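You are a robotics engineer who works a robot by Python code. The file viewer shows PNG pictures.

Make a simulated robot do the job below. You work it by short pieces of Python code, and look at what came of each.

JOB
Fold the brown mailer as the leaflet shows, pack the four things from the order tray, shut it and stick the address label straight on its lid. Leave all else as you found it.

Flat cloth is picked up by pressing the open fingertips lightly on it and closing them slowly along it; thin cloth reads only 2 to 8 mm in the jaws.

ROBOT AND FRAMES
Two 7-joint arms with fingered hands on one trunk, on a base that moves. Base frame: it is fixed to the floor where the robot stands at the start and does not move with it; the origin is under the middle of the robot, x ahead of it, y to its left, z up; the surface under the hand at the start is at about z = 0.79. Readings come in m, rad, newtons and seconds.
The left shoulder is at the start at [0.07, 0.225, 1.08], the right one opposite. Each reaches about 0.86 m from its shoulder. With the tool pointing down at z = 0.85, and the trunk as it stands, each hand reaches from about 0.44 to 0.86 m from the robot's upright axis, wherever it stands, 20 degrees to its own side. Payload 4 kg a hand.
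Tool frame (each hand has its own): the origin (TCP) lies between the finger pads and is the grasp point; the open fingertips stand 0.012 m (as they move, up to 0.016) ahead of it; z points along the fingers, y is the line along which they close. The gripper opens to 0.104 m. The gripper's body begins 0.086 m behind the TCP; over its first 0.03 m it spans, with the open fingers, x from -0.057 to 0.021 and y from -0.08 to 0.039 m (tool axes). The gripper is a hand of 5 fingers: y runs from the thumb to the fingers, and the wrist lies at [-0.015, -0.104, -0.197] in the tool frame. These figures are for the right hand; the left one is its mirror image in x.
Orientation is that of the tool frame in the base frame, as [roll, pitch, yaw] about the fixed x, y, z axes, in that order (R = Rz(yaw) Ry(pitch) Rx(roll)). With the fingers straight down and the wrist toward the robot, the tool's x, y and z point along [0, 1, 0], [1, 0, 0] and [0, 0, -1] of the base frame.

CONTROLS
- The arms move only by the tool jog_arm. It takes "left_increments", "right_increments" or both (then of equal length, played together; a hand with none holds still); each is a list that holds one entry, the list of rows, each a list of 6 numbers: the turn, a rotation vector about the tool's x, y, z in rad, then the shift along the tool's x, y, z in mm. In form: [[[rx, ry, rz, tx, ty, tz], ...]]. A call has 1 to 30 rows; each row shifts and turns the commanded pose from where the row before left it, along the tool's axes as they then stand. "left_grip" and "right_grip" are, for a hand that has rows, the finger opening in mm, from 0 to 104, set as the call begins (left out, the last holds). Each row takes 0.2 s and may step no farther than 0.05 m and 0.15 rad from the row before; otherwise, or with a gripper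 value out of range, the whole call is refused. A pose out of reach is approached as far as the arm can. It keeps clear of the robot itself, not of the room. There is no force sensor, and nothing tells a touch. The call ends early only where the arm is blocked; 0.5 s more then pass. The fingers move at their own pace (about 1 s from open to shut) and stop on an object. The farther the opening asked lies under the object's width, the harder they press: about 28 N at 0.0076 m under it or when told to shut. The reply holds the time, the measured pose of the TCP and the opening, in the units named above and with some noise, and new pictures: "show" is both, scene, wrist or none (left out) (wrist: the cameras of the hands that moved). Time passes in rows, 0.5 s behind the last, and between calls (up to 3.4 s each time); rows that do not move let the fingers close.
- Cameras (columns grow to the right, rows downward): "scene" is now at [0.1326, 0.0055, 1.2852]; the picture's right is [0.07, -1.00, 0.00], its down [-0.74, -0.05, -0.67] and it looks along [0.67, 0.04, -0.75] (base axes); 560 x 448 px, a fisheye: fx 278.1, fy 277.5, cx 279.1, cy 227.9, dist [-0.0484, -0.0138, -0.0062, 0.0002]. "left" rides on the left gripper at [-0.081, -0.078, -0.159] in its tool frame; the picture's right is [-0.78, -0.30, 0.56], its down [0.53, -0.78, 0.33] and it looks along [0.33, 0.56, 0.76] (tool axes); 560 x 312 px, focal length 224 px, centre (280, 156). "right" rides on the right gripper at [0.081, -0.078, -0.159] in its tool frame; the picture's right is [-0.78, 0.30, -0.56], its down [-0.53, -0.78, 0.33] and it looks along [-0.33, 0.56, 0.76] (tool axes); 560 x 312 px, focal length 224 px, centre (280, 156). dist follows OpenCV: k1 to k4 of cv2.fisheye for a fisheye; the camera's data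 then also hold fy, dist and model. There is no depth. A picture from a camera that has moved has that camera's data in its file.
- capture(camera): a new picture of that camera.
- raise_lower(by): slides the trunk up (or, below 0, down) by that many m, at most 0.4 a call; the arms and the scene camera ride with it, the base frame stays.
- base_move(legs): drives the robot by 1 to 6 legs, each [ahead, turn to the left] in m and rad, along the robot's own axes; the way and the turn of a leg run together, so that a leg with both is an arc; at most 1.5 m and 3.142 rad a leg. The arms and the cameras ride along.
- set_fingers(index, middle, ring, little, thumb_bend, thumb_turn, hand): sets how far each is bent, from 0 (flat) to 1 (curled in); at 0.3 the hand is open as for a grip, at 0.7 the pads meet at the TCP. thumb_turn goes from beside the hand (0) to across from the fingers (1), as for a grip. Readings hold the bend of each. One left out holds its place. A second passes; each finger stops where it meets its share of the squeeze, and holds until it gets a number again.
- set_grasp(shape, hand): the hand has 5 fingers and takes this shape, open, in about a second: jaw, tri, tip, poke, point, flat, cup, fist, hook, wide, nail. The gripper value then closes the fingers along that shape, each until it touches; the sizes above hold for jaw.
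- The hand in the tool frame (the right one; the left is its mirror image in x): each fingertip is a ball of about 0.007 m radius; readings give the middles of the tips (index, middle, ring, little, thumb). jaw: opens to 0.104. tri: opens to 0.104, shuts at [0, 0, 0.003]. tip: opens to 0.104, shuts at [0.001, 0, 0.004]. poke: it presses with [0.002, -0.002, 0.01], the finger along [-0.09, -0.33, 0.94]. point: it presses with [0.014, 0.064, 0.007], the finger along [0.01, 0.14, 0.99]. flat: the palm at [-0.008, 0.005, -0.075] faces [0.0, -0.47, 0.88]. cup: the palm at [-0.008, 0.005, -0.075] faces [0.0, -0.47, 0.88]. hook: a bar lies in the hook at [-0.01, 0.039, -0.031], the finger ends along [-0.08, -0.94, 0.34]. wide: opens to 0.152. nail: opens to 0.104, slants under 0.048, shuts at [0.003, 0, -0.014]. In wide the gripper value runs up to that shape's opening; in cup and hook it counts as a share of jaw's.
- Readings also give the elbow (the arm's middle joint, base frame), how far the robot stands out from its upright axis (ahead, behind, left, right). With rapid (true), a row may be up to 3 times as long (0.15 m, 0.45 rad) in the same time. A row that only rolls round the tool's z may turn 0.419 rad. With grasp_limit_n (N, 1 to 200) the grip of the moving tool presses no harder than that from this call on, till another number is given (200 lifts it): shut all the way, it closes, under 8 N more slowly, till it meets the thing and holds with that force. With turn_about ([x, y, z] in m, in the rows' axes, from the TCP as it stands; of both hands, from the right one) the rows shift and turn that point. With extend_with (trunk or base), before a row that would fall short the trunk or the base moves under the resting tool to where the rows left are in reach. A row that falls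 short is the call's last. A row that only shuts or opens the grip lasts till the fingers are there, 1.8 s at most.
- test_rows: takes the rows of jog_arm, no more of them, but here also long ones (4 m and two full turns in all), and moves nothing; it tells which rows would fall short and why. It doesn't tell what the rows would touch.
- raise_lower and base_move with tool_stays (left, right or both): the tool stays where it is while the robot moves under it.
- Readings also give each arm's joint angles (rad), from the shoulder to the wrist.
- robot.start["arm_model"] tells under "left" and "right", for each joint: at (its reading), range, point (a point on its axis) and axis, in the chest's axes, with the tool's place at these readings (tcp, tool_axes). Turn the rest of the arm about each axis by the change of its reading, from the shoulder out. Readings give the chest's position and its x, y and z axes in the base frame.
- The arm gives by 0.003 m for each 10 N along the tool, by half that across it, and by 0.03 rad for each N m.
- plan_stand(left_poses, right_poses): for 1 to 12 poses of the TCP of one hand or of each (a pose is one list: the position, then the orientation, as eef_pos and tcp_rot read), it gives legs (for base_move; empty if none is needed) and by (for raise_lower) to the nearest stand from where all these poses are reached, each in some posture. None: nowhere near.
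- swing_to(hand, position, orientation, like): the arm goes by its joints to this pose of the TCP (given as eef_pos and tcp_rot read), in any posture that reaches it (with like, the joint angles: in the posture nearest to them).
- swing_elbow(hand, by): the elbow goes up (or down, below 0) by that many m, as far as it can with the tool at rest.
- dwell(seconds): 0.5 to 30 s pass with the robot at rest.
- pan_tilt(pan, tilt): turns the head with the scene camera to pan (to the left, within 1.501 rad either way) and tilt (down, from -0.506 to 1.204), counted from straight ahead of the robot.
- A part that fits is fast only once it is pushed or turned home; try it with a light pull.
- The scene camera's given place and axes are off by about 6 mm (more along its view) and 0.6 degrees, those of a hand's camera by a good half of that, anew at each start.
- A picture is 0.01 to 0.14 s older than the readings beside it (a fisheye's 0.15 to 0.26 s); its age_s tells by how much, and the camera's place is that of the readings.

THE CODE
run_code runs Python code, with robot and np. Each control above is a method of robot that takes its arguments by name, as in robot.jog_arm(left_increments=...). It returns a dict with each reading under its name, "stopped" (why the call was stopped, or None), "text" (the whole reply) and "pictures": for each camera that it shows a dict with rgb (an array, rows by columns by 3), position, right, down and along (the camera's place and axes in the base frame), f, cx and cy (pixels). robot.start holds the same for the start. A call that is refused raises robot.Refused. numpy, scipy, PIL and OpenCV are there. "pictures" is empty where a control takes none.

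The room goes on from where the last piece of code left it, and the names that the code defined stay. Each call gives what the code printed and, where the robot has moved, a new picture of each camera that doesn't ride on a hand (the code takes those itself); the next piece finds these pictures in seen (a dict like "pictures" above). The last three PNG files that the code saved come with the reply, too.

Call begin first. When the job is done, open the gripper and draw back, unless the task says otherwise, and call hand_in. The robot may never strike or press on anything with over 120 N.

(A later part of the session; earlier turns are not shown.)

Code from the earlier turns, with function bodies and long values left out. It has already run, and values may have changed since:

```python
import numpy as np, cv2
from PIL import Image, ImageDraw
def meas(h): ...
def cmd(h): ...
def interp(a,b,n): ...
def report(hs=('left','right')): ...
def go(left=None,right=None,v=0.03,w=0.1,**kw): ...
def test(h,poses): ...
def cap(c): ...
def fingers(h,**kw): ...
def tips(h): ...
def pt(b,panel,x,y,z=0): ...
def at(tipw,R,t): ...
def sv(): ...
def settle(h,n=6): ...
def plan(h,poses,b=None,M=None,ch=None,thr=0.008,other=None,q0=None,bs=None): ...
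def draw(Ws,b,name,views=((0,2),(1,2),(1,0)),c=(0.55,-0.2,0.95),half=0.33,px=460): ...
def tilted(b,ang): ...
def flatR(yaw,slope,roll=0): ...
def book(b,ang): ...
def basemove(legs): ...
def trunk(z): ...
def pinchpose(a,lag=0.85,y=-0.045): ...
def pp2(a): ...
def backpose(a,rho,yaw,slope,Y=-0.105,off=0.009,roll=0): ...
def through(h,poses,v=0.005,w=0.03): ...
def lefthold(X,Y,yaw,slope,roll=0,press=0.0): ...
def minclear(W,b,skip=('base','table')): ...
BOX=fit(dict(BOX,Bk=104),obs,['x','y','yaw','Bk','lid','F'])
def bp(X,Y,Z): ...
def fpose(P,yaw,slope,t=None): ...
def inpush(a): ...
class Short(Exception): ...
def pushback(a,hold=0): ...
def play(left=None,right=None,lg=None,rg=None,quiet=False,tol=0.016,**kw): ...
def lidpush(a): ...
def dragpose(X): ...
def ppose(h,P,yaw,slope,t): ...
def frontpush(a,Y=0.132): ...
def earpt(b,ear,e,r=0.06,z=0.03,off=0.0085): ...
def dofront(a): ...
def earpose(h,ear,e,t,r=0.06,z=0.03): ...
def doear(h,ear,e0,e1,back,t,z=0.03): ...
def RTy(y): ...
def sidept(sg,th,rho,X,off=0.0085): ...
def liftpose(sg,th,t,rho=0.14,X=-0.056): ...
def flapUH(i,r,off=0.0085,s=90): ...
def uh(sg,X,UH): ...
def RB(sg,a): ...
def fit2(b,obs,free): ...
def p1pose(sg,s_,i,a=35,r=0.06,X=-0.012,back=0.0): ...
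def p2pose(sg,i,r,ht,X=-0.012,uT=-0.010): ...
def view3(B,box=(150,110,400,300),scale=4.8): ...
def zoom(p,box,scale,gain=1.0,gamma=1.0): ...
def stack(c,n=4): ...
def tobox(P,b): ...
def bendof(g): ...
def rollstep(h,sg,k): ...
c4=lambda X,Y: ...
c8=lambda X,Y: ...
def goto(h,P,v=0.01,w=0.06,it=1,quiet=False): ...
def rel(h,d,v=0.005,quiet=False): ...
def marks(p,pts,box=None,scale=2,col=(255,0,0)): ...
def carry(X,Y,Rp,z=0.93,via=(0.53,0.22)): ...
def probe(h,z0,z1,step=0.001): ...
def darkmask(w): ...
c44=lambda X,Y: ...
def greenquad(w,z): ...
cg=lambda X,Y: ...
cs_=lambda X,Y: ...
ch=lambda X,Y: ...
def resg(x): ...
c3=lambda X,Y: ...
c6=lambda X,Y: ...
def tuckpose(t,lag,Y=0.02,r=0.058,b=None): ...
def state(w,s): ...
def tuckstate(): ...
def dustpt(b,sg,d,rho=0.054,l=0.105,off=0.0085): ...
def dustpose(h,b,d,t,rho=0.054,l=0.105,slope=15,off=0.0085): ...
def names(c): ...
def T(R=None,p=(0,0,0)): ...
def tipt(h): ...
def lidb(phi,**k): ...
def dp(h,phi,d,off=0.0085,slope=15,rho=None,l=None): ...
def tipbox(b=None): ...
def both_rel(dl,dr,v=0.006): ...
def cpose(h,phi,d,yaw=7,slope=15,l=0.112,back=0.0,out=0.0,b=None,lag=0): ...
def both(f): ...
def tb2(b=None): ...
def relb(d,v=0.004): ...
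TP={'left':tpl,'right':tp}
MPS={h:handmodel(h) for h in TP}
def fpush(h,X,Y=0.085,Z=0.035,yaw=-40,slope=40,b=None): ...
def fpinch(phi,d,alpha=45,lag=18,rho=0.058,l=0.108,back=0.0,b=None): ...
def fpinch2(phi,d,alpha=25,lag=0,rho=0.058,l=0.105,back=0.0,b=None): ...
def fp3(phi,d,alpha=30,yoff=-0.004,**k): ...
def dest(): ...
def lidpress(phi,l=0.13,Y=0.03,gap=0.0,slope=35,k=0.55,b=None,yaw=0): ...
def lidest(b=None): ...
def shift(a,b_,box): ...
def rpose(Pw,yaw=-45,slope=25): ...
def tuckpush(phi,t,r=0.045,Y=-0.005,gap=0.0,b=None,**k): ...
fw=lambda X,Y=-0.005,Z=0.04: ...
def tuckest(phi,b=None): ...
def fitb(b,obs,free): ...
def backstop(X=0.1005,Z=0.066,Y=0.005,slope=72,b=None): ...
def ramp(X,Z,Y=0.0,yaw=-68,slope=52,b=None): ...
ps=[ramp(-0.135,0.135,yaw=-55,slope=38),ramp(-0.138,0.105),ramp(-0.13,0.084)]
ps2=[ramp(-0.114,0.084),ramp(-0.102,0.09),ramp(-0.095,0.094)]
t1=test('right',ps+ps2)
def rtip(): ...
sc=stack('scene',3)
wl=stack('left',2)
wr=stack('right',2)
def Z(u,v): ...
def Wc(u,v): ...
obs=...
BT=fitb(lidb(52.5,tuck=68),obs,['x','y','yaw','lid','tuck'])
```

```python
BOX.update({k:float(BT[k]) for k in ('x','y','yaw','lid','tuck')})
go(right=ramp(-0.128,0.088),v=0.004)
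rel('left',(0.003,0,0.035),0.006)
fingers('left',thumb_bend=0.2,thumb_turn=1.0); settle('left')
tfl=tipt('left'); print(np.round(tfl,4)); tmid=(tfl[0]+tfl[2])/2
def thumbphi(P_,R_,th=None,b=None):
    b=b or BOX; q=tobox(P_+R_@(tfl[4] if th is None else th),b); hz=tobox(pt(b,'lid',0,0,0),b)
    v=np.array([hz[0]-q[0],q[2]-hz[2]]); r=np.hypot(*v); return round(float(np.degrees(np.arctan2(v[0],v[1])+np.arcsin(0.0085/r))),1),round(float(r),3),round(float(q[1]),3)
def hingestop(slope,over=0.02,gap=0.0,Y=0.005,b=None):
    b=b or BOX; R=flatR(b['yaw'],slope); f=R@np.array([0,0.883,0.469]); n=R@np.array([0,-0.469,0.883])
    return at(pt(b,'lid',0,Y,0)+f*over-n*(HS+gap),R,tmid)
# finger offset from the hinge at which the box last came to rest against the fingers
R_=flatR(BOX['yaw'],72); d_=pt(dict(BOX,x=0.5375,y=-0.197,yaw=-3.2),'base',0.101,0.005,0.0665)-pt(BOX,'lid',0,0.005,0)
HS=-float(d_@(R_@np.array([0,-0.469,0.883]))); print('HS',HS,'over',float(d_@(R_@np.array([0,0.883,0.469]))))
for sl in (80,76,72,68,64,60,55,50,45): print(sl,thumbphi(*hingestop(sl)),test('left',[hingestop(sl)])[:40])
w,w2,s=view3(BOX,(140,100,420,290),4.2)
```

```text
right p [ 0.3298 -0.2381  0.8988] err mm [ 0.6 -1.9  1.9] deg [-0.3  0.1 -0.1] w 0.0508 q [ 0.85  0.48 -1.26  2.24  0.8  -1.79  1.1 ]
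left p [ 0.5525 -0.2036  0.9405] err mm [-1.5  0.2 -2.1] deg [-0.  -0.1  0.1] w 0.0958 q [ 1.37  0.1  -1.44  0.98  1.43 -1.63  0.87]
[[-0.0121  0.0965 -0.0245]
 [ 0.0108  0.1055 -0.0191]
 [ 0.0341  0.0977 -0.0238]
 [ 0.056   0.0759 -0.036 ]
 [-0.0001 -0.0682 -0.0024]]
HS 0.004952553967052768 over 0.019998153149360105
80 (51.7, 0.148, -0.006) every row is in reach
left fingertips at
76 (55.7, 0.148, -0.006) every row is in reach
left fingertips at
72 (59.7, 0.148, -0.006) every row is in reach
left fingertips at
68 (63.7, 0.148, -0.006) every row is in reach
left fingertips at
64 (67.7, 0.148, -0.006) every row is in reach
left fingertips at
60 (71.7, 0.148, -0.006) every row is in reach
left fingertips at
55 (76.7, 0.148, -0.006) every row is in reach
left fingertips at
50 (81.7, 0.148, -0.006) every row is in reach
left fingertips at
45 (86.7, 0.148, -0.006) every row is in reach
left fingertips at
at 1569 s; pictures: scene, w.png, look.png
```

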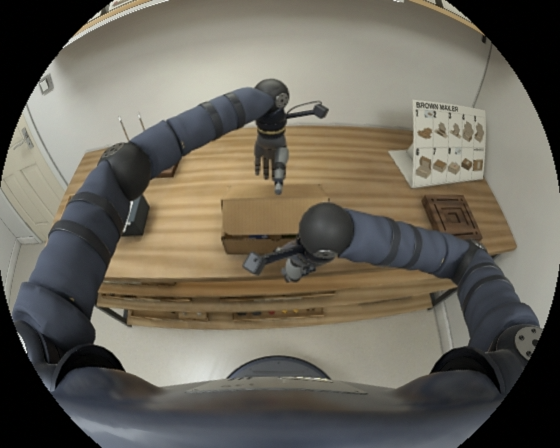

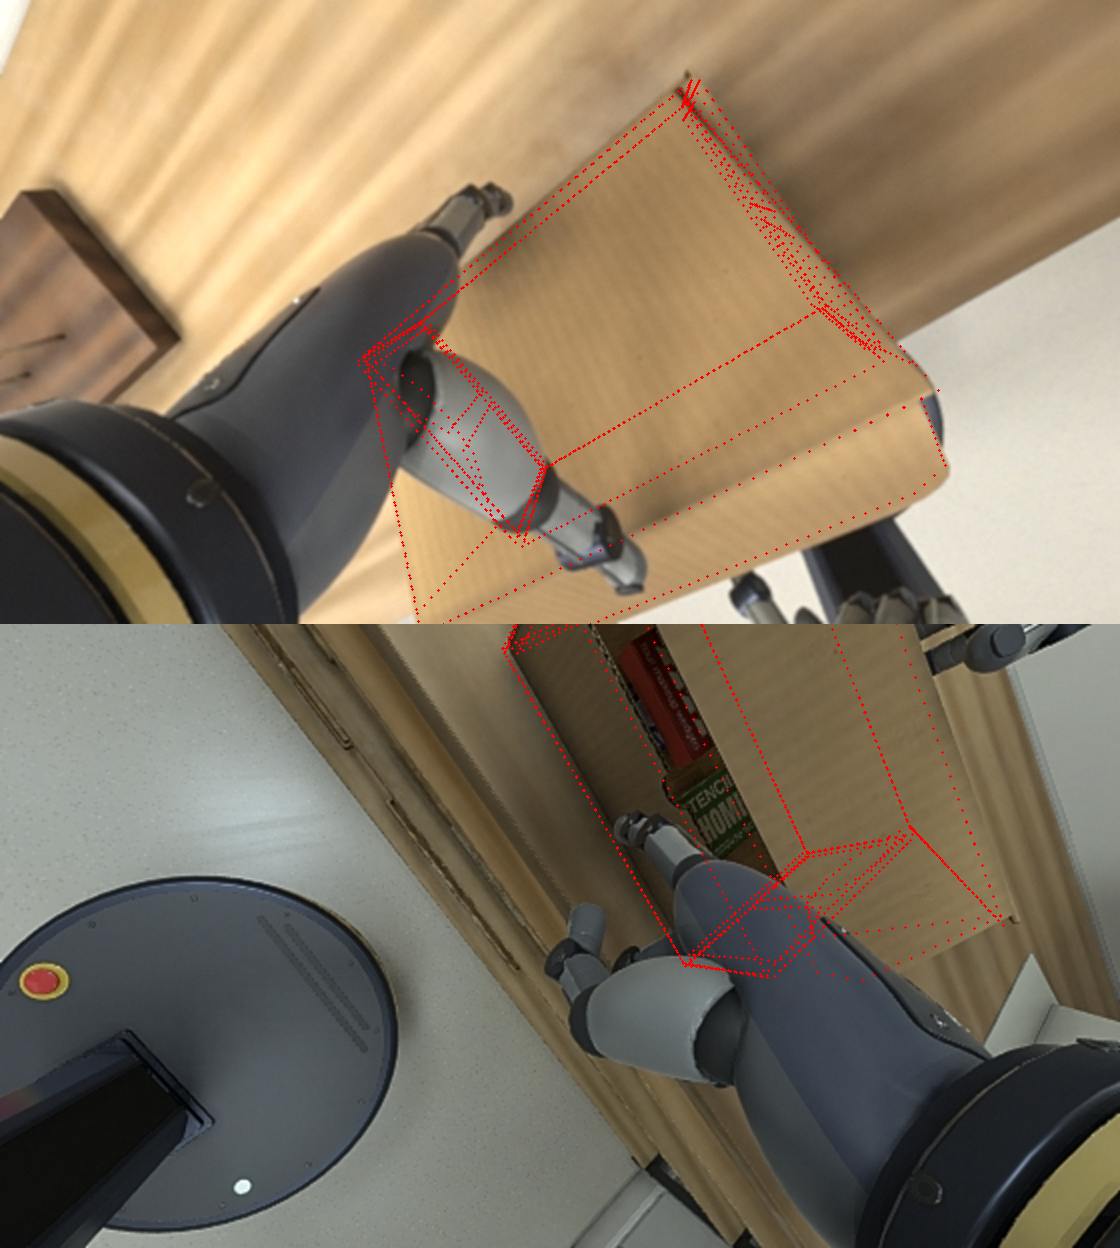

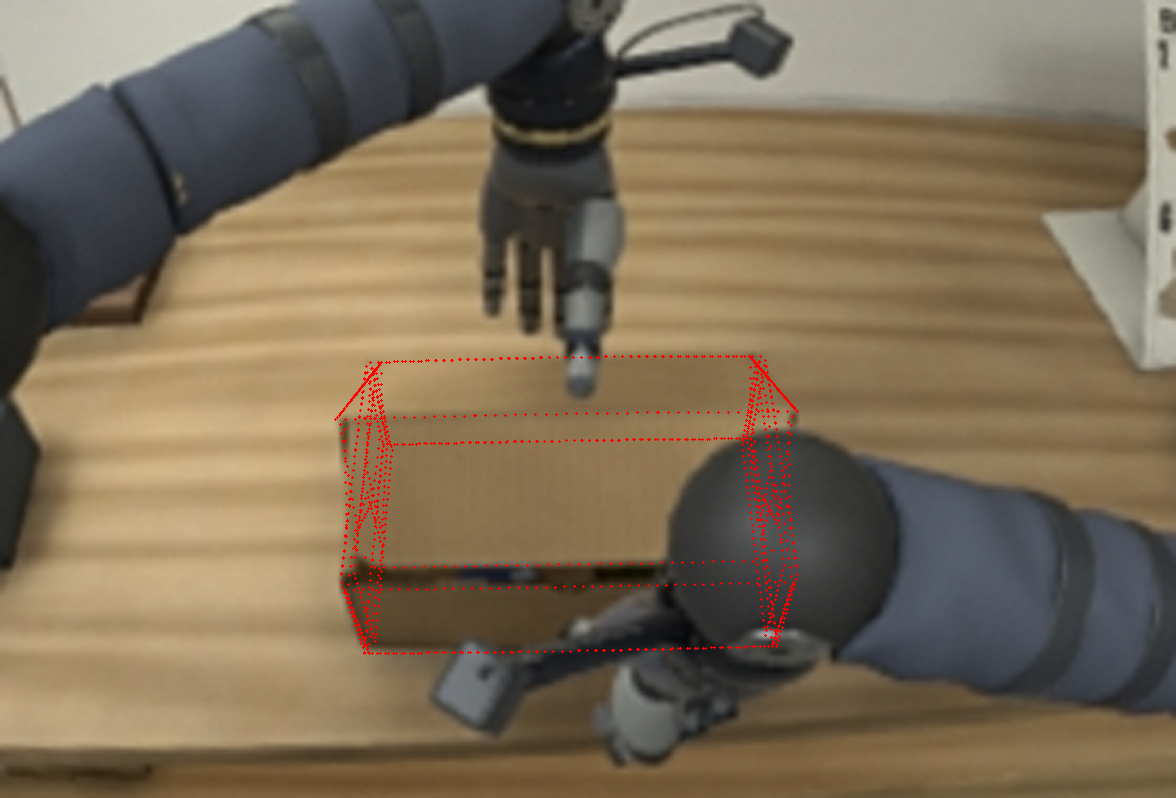

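```python
fingers('left',thumb_bend=0.33); settle('left')
tfl=tipt('left'); print(np.round(tfl[4],4))
for sl in (76,74,72): print(sl,thumbphi(*hingestop(sl,gap=0.001)))
SL0=float(np.interp(57,[thumbphi(*hingestop(sl,gap=0.001))[0] for sl in (80,60)],[80,60])); print(SL0)
go(left=hingestop(SL0,over=0.0,gap=0.006),v=0.005,w=0.04)
go(left=hingestop(SL0,over=0.02,gap=0.001),v=0.003,w=0.04)
def thumbest(b=None):
    v=thumbphi(*meas('left'),th=tipt('left')[4],b=b); print('thumb phi,l,Y',v,'tool',np.round(tipt('left')[[1,4]],4).tolist()); return v[0]
thumbest()
for sl,yw in [(62,-70),(68,-72),(74,-75)]:
    ps=[ramp(-0.125,0.093,yaw=yw,slope=sl),ramp(-0.10,0.093,yaw=yw,slope=sl),ramp(-0.078,0.094,yaw=yw,slope=sl)]
    print(sl,test('right',ps)[:120]); plan('right',ps,bs=[lidb(57),lidb(57,tuck=80),lidb(57,tuck=101)],M=MPS['right'],thr=0.008)
w,w2,s=view3(lidb(57),(140,100,420,290),4.2)
```

```text
[-0.0005 -0.0564  0.0018]
76 (58.3, 0.136, -0.007)
74 (60.3, 0.136, -0.006)
72 (62.3, 0.136, -0.006)
77.3
left p [ 0.5554 -0.2034  0.9353] err mm [-1.2 -0.5 -0.5] deg [-0.  -0.3 -0.1] w 0.1399 q [ 1.36  0.04 -1.42  0.81  1.47 -1.67  0.78]
left p [ 0.5559 -0.2029  0.9136] err mm [-0.2  0.  -1.6] deg [-0.  -0.3 -0. ] w 0.14 q [ 1.33  0.03 -1.43  0.78  1.45 -1.64  0.76]
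thumb phi,l,Y (57.9, 0.136, -0.018) tool [[0.0108, 0.1055, -0.0191], [-0.0124, -0.0567, 0.0022]]
62 every row is in reach
right fingertips at the last pose, as now bent (base frame): [[0.467, -0.194, 0.888], [0.41, -0.23
0 [ 0.335 -0.232  0.918] ik 0.0 [ 0.9   0.4  -1.19  2.1   1.01 -1.9   1.1 ] [(6.8, 'index', 'tuck')]
1 [ 0.36  -0.233  0.918] ik 0.0 [ 0.93  0.39 -1.18  2.02  1.02 -1.88  1.04] [(-4.9, 'index', 'tuck')]
2 [ 0.382 -0.233  0.919] ik 0.0 [ 0.95  0.38 -1.17  1.95  1.02 -1.86  0.98] [(-6.2, 'index', 'tuck'), (-1.7, 'indextip', 'tuck'), (3.4, 'indextip', 'F')]
68 every row is in reach
right fingertips at the last pose, as now bent (base frame): [[0.467, -0.194, 0.888], [0.418, -0.2
0 [ 0.338 -0.228  0.928] ik 0.0 [ 0.92  0.35 -1.16  2.01  1.11 -1.96  1.12] [(4.0, 'index', 'tuck')]
1 [ 0.363 -0.229  0.928] ik 0.0 [ 0.95  0.34 -1.15  1.93  1.11 -1.94  1.05] [(-4.5, 'index', 'tuck')]
2 [ 0.385 -0.229  0.929] ik 0.0 [ 0.98  0.33 -1.14  1.85  1.11 -1.92  0.99] [(-6.9, 'index', 'tuck'), (-1.9, 'indextip', 'tuck'), (3.6, 'indextip', 'F')]
74 every row is in reach
right fingertips at the last pose, as now bent (base frame): [[0.468, -0.194, 0.888], [0.426, -0.2
0 [ 0.341 -0.222  0.937] ik 0.0 [ 0.97  0.32 -1.17  1.91  1.22 -1.98  1.16] [(1.4, 'index', 'tuck')]
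1 [ 0.366 -0.223  0.937] ik 0.0 [ 1.    0.31 -1.16  1.82  1.22 -1.96  1.09] [(-6.8, 'index', 'tuck')]
2 [ 0.388 -0.224  0.938] ik 0.0 [ 1.02  0.29 -1.16  1.74  1.22 -1.95  1.03] [(-7.6, 'index', 'tuck'), (-2.1, 'indextip', 'tuck'), (3.8, 'indextip', 'F')]
at 1573 s; pictures: scene, w.png, look.png
```

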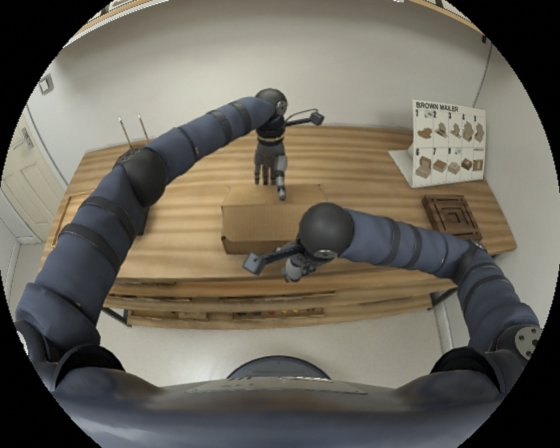

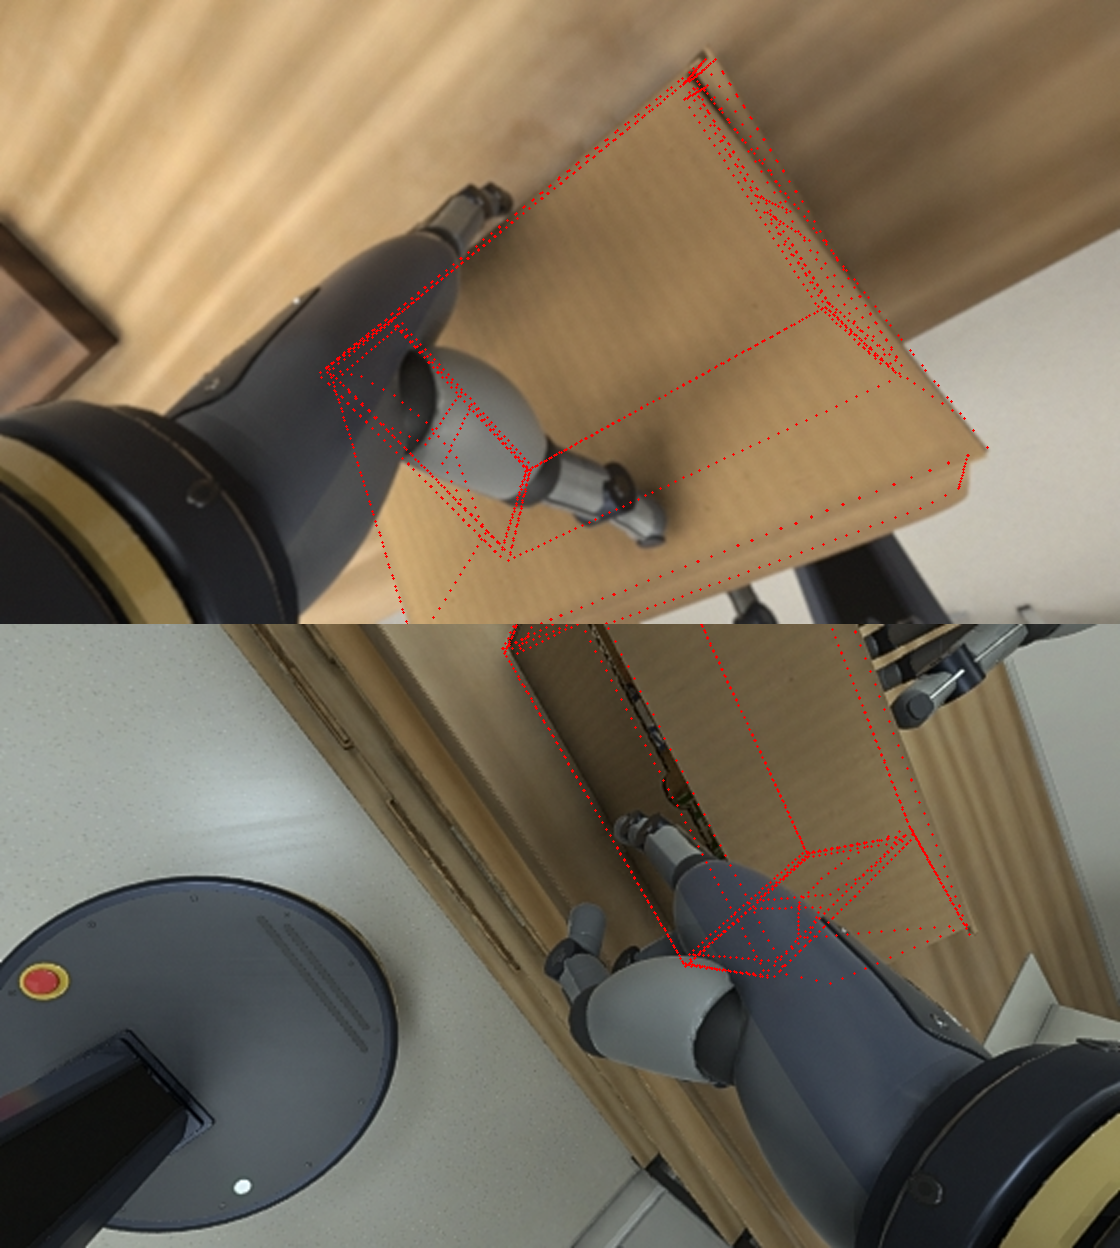

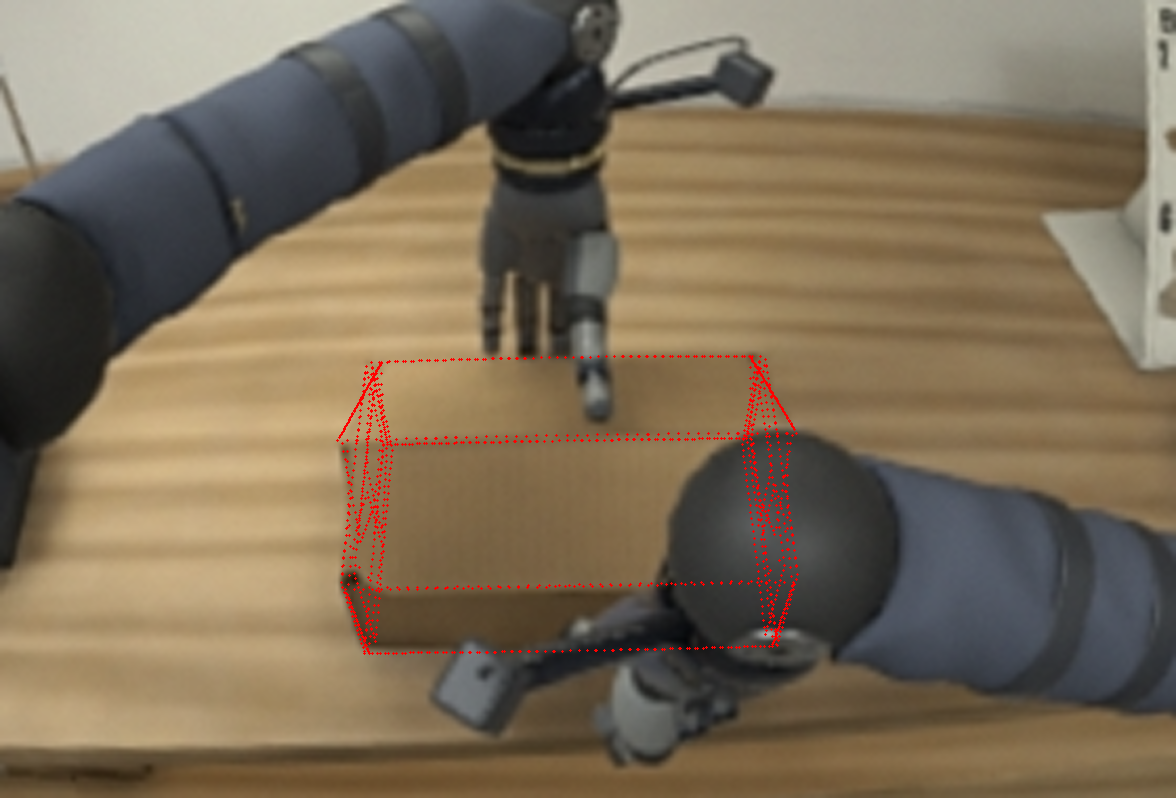

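```python
RP=dict(yaw=-72,slope=68)
TP['right']=np.array([0.012,0.096,-0.0245])
go(right=ramp(-0.132,0.092,yaw=-70,slope=60),v=0.005,w=0.05)
go(right=ramp(-0.128,0.092,**RP),v=0.005,w=0.05)
go(right=ramp(-0.100,0.092,**RP),v=0.0025)
rtip(); p_=thumbest()
w,w2,s=view3(lidb(p_,tuck=84),(140,100,420,290),4.2)
```

```text
right p [ 0.3266 -0.2354  0.9157] err mm [ 0.2 -1.9  2.1] deg [-0.3 -0.1  0.2] w 0.0508 q [ 0.99  0.45 -1.32  2.16  1.03 -1.8   1.18]
right p [ 0.3345 -0.2304  0.9269] err mm [ 0.6 -1.2  0.5] deg [-0.1 -0.3  0.3] w 0.0508 q [ 1.13  0.42 -1.38  2.03  1.25 -1.77  1.21]
right p [ 0.3579 -0.2323  0.9261] err mm [-4.  -2.3 -0.3] deg [-0.3  0.7  0.5] w 0.0515 q [ 1.14  0.4  -1.37  1.93  1.27 -1.76  1.12]
right tip [-0.1037 -0.0018  0.0905] tool [ 0.0117  0.0968 -0.0253]
thumb phi,l,Y (55.9, 0.137, -0.003) tool [[0.0108, 0.1055, -0.0191], [0.0032, -0.0576, 0.0005]]
at 1579 s; pictures: scene, w.png, look.png
```

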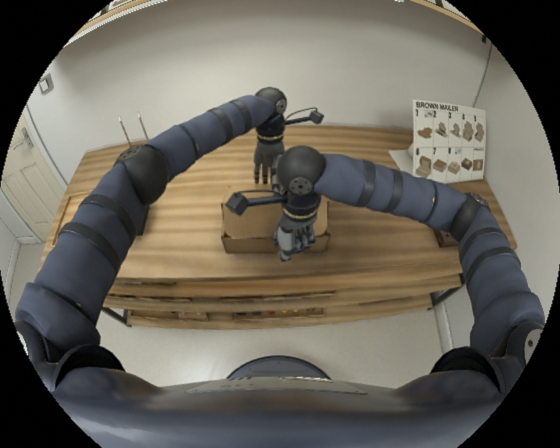

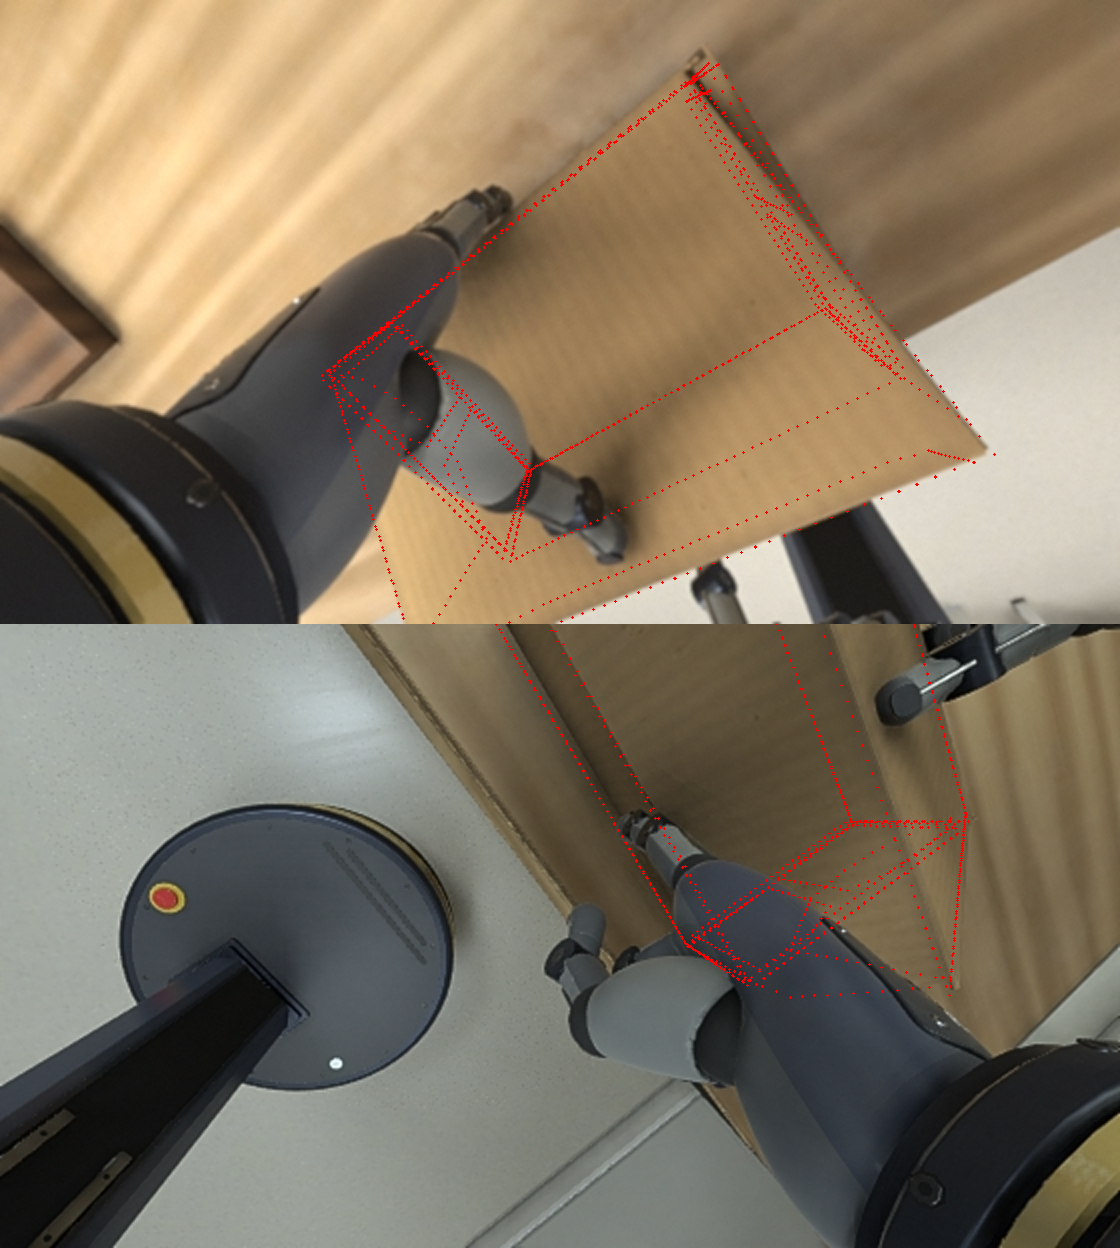

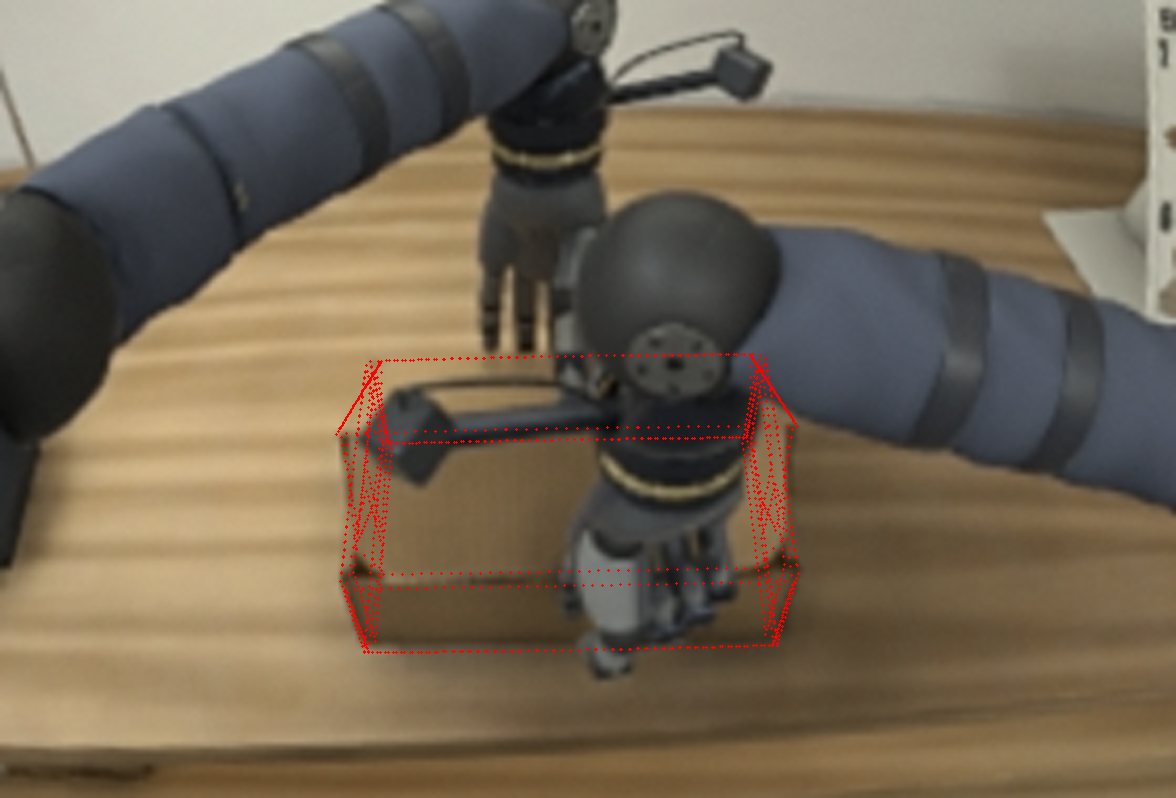

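```python
BOX.update(x=0.546)
go(right=ramp(-0.090,0.095,**RP),v=0.002)
go(right=ramp(-0.078,0.096,**RP),v=0.002)
rtip(); p_=thumbest()
w,w2,s=view3(lidb(p_,tuck=99),(140,100,420,290),4.2)
```

```text
right p [ 0.3727 -0.2315  0.9312] err mm [-1.  -1.1  1.8] deg [-0.1  0.3  0.1] w 0.0504 q [ 1.16  0.4  -1.36  1.89  1.27 -1.76  1.09]
right p [ 0.3851 -0.2306  0.9309] err mm [-0.6  0.1  0.5] deg [-0.2  0.6  0.8] w 0.0506 q [ 1.17  0.39 -1.35  1.85  1.28 -1.75  1.05]
right tip [-0.0797 -0.0067  0.0936] tool [ 0.0047  0.0953 -0.0213]
thumb phi,l,Y (56.6, 0.137, 0.007) tool [[0.0108, 0.1055, -0.0191], [0.0133, -0.0575, -0.0003]]
at 1583 s; pictures: scene, w.png, look.png
```

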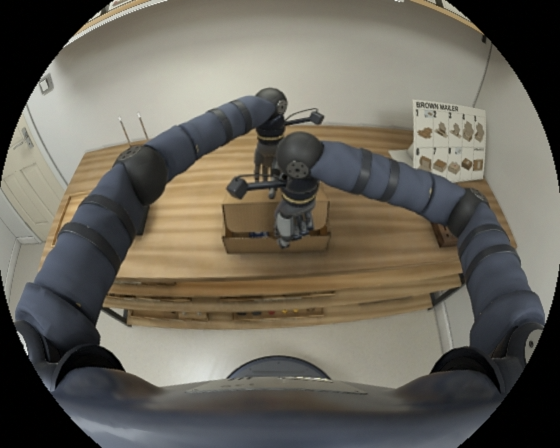

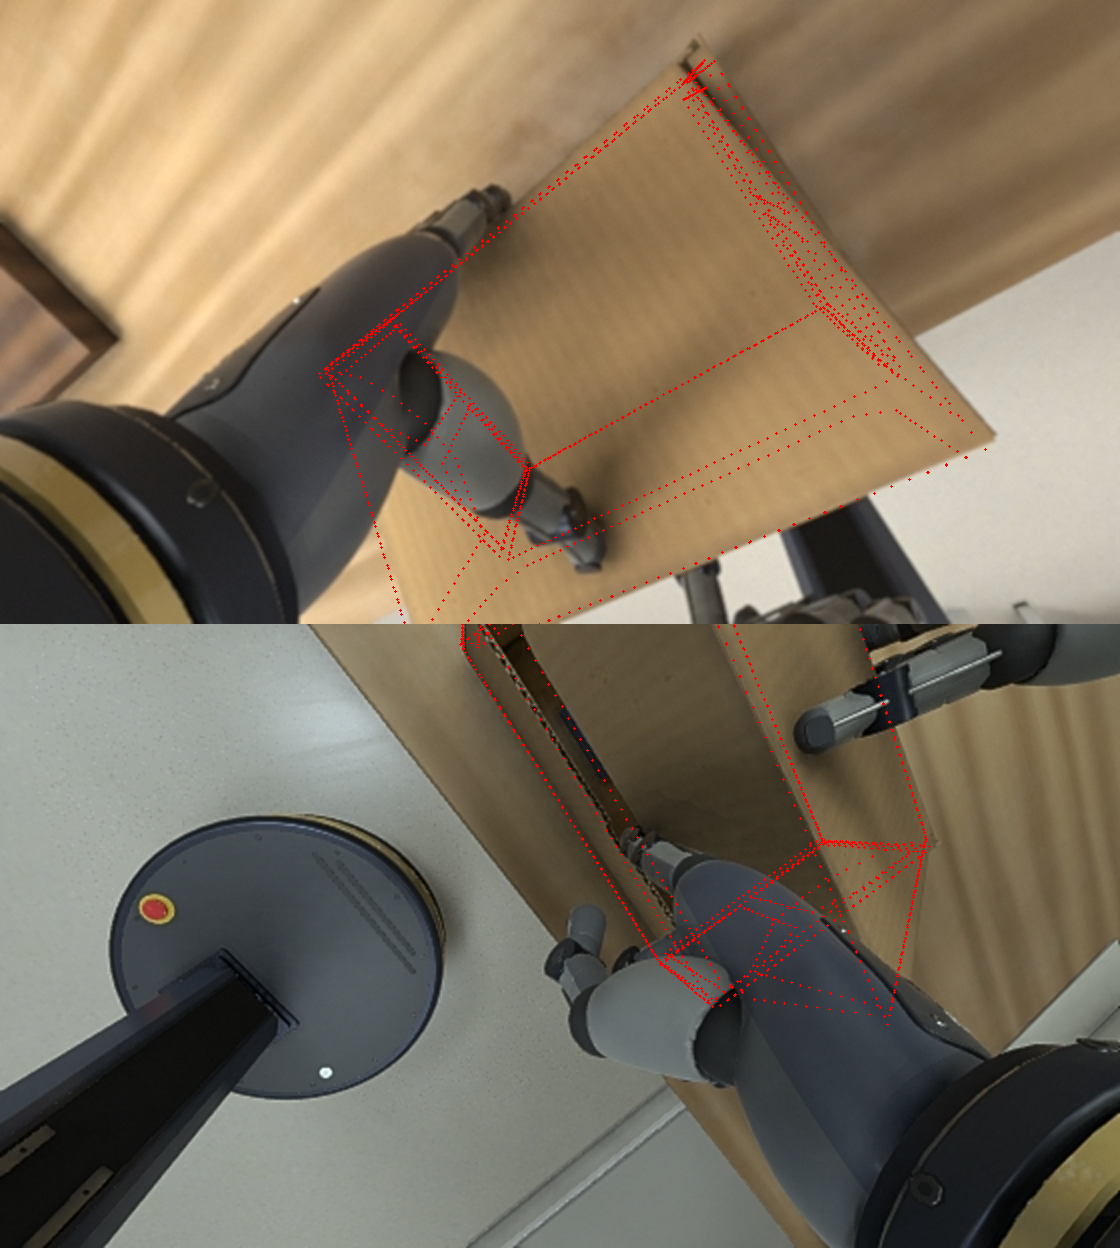

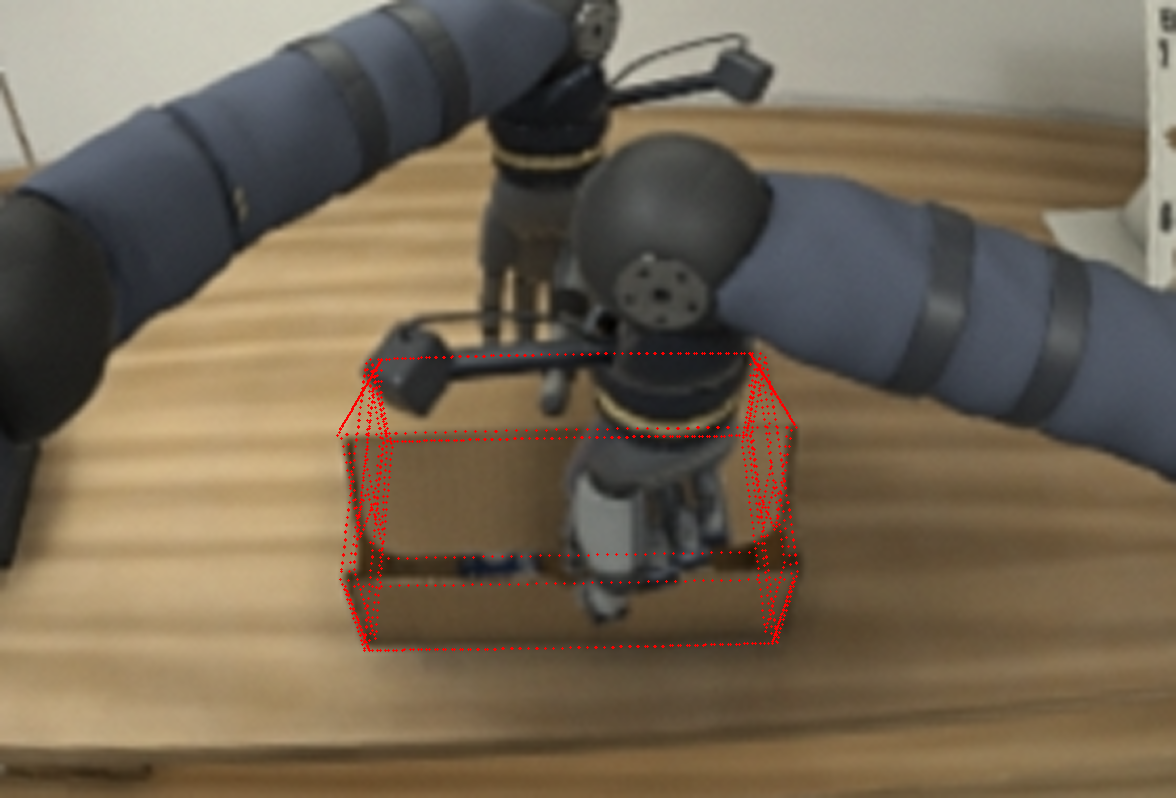

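```python
BL=dict(BOX,x=0.5442)
play(left=[hingestop(sl,over=0.02,gap=0.001+g_,b=BL) for sl,g_ in zip(np.linspace(SL0,63.5,15)[1:],np.linspace(0,0.003,14))],quiet=True)
BOX.update(x=0.548,yaw=-1.5,y=-0.198)
report(); rtip(); p_=thumbest()
w,w2,s=view3(lidb(p_,tuck=99),(140,100,420,290),4.2)
```

```text
left p [ 0.5519 -0.2027  0.904 ] err mm [0.6 0.1 5.7] deg [ 0.4  1.2 -0.2] w 0.1556 q [ 1.33  0.16 -1.49  1.13  1.33 -1.51  0.98]
right p [ 0.3833 -0.235   0.9277] err mm [-2.4 -4.3 -2.7] deg [-1.3  2.3  0.2] w 0.0494 q [ 1.16  0.38 -1.36  1.82  1.3  -1.77  1.05]
right tip [-0.087   0.001   0.0889] tool [ 0.017   0.0952 -0.0235]
thumb phi,l,Y (62.8, 0.152, 0.018) tool [[0.0108, 0.1055, -0.0191], [0.0221, -0.0702, -0.0077]]
at 1586 s; pictures: scene, w.png, look.png
```

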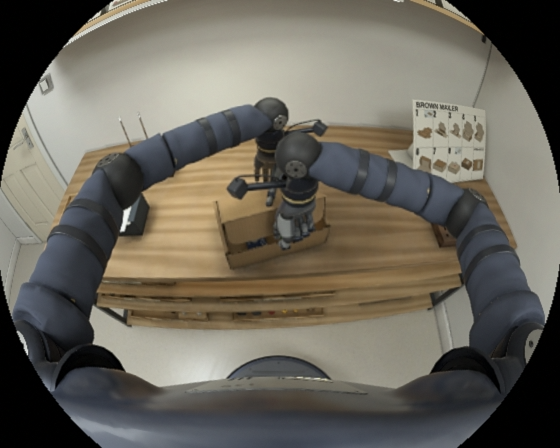

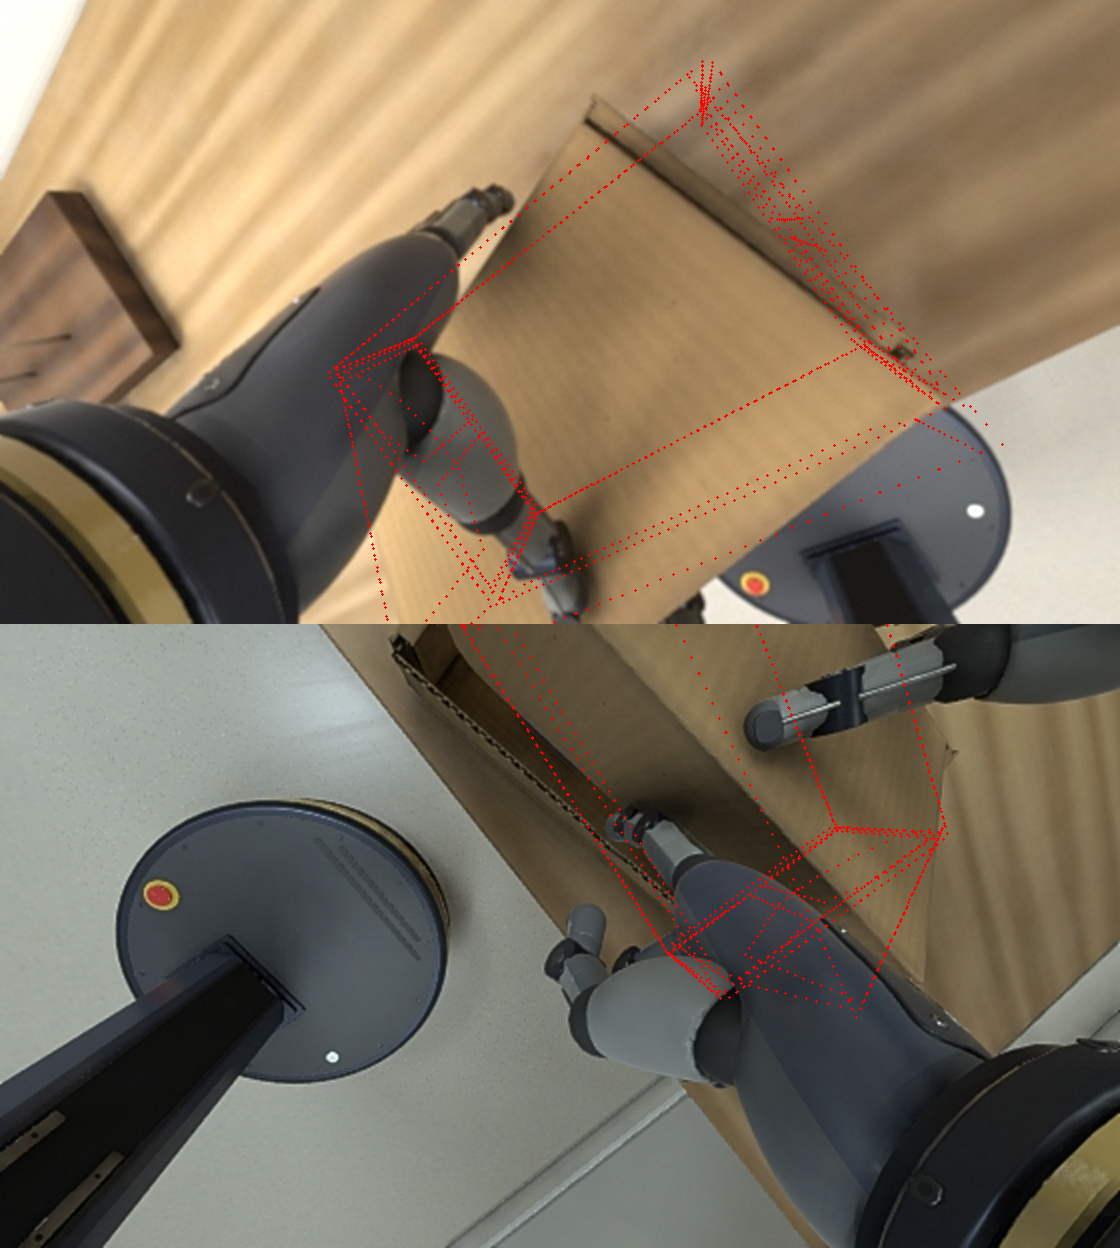

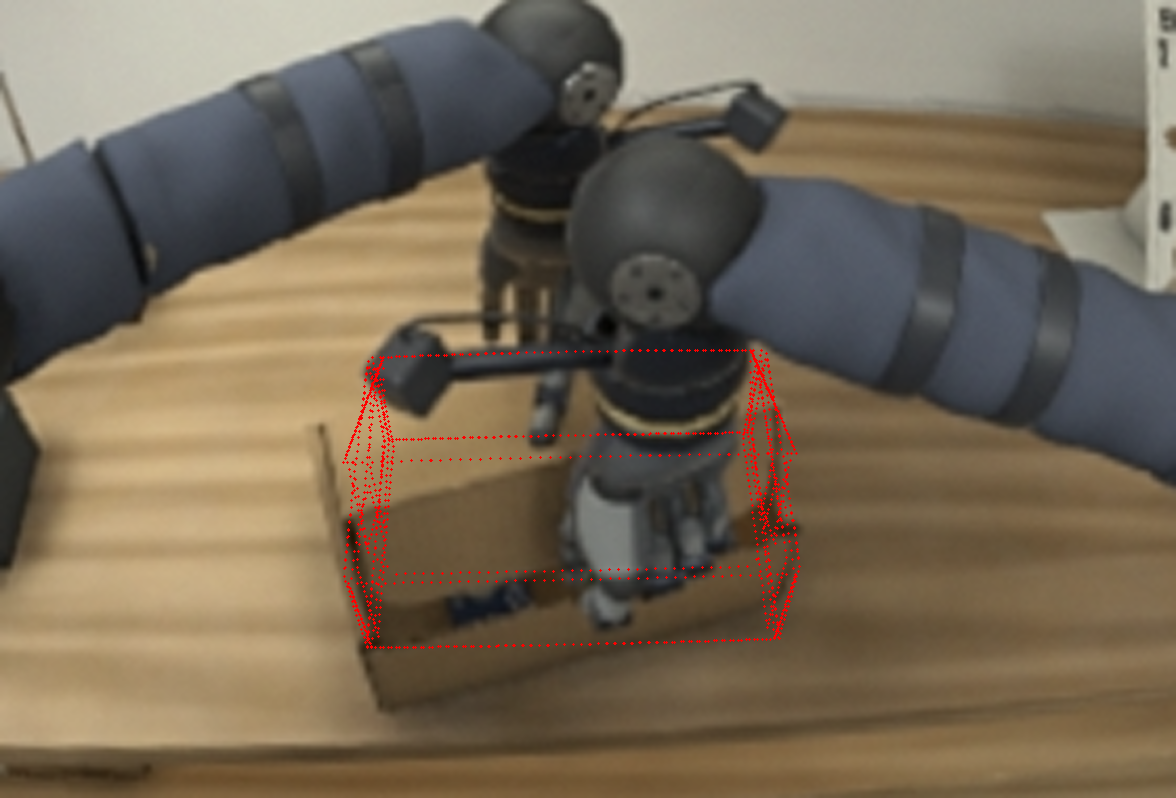

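```python
sc=cap('scene'); wl=cap('left'); wr=cap('right')
obs=[(sc,'base',0.082,0.128,0.083,*Z(319,428)),(sc,'F',0.083,-0.125,0,*Z(367,648)),(sc,'F',0,-0.125,0,*Z(383,708)),(sc,'F',0.083,0.125,0,*Z(796,528)),(sc,'lid',0.158,0.118,-0.0015,*Z(350,520)),
 (sc,'tuck',0.076,0.07,0,*Z(440,600)),
 (wl,'lid',0.158,-0.118,-0.0015,*Wc(945,405)),(wl,'lid',0.0,-0.118,-0.0015,*Wc(586,118)),(wl,'F',0.083,0.125,0,*Wc(906,353)),
 (wr,'lid',0.158,-0.118,-0.0015,*Wc(925,985-624)),(wr,'F',0.083,-0.125,0,*Wc(395,642-624)),(wr,'lid',0,-0.118,-0.0015,*Wc(945,745-624))]
BT=fitb(dict(lidb(62,tuck=105),yaw=12,x=0.54),obs,['x','y','yaw','lid','tuck','pitch','roll','z'])
print('phi',BT['Bk']-90+BT['lid'],'tip',tobox(pt(BT,'tuck',0.076,0,0),BT),'finger',tobox(tips('right')[0],BT))
print([np.round(tobox(t__,BT),3) for t__ in tips('left')])
BT=fitb(dict(lidb(62,tuck=105),yaw=12,x=0.54),obs,['x','y','yaw','lid','tuck'])
print('phi',BT['Bk']-90+BT['lid'],'tip',tobox(pt(BT,'tuck',0.076,0,0),BT),'finger',tobox(tips('right')[0],BT))
print([np.round(tobox(t__,BT),3) for t__ in tips('left')])
w,w2,s=view3(BT,(140,100,420,290),4.2)
Image.fromarray(wr['rgb']).crop((180,0,460,200)).resize((1260,900),Image.BICUBIC).point(lambda v:int(255*(v/255)**0.6)).save('z.png')
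```

```text
{'x': np.float64(0.5402), 'y': np.float64(-0.1806), 'yaw': np.float64(13.0436), 'lid': np.float64(55.1658), 'tuck': np.float64(103.1873), 'pitch': np.float64(-4.0495), 'roll': np.float64(-0.4238), 'z': np.float64(0.7866)} res [-2.3 -1.7 -1.1  3.  -0.1  0.1 -1.3  6.  -4.5 -3.7  2.5 -0.3 -0.4 -0.5 -0.1 -1.1  0.3  2.3 -0.4 -0.4 -0.5  7.1  2.9  1. ]
phi 54.165809779985096 tip [-0.0739  0.      0.1063] finger [-0.0735  0.0033  0.0992]
[array([ 0.098, -0.06 ,  0.072]), array([ 0.107, -0.039,  0.062]), array([ 0.11 , -0.015,  0.071]), array([0.107, 0.006, 0.094]), array([-0.026,  0.009,  0.168])]
{'x': np.float64(0.5344), 'y': np.float64(-0.1813), 'yaw': np.float64(12.8931), 'lid': np.float64(58.8357), 'tuck': np.float64(102.205)} res [-2.3 -1.9 -2.   0.5 -0.7  0.2 -0.7  3.9 -4.4 -4.4  2.5 -0.3 -1.2 -2.9  0.4 -1.   6.3  6.7 -0.5 -0.9 -2.6  2.4  1.5  1.3]
phi 57.83574627894782 tip [-0.0762  0.      0.0967] finger [-0.0745  0.0033  0.0889]
[array([ 0.099, -0.06 ,  0.074]), array([ 0.108, -0.039,  0.065]), array([ 0.111, -0.015,  0.073]), array([0.106, 0.006, 0.096]), array([-0.032,  0.01 ,  0.161])]
at 1586 s; pictures: w.png, look.png, z.png
```

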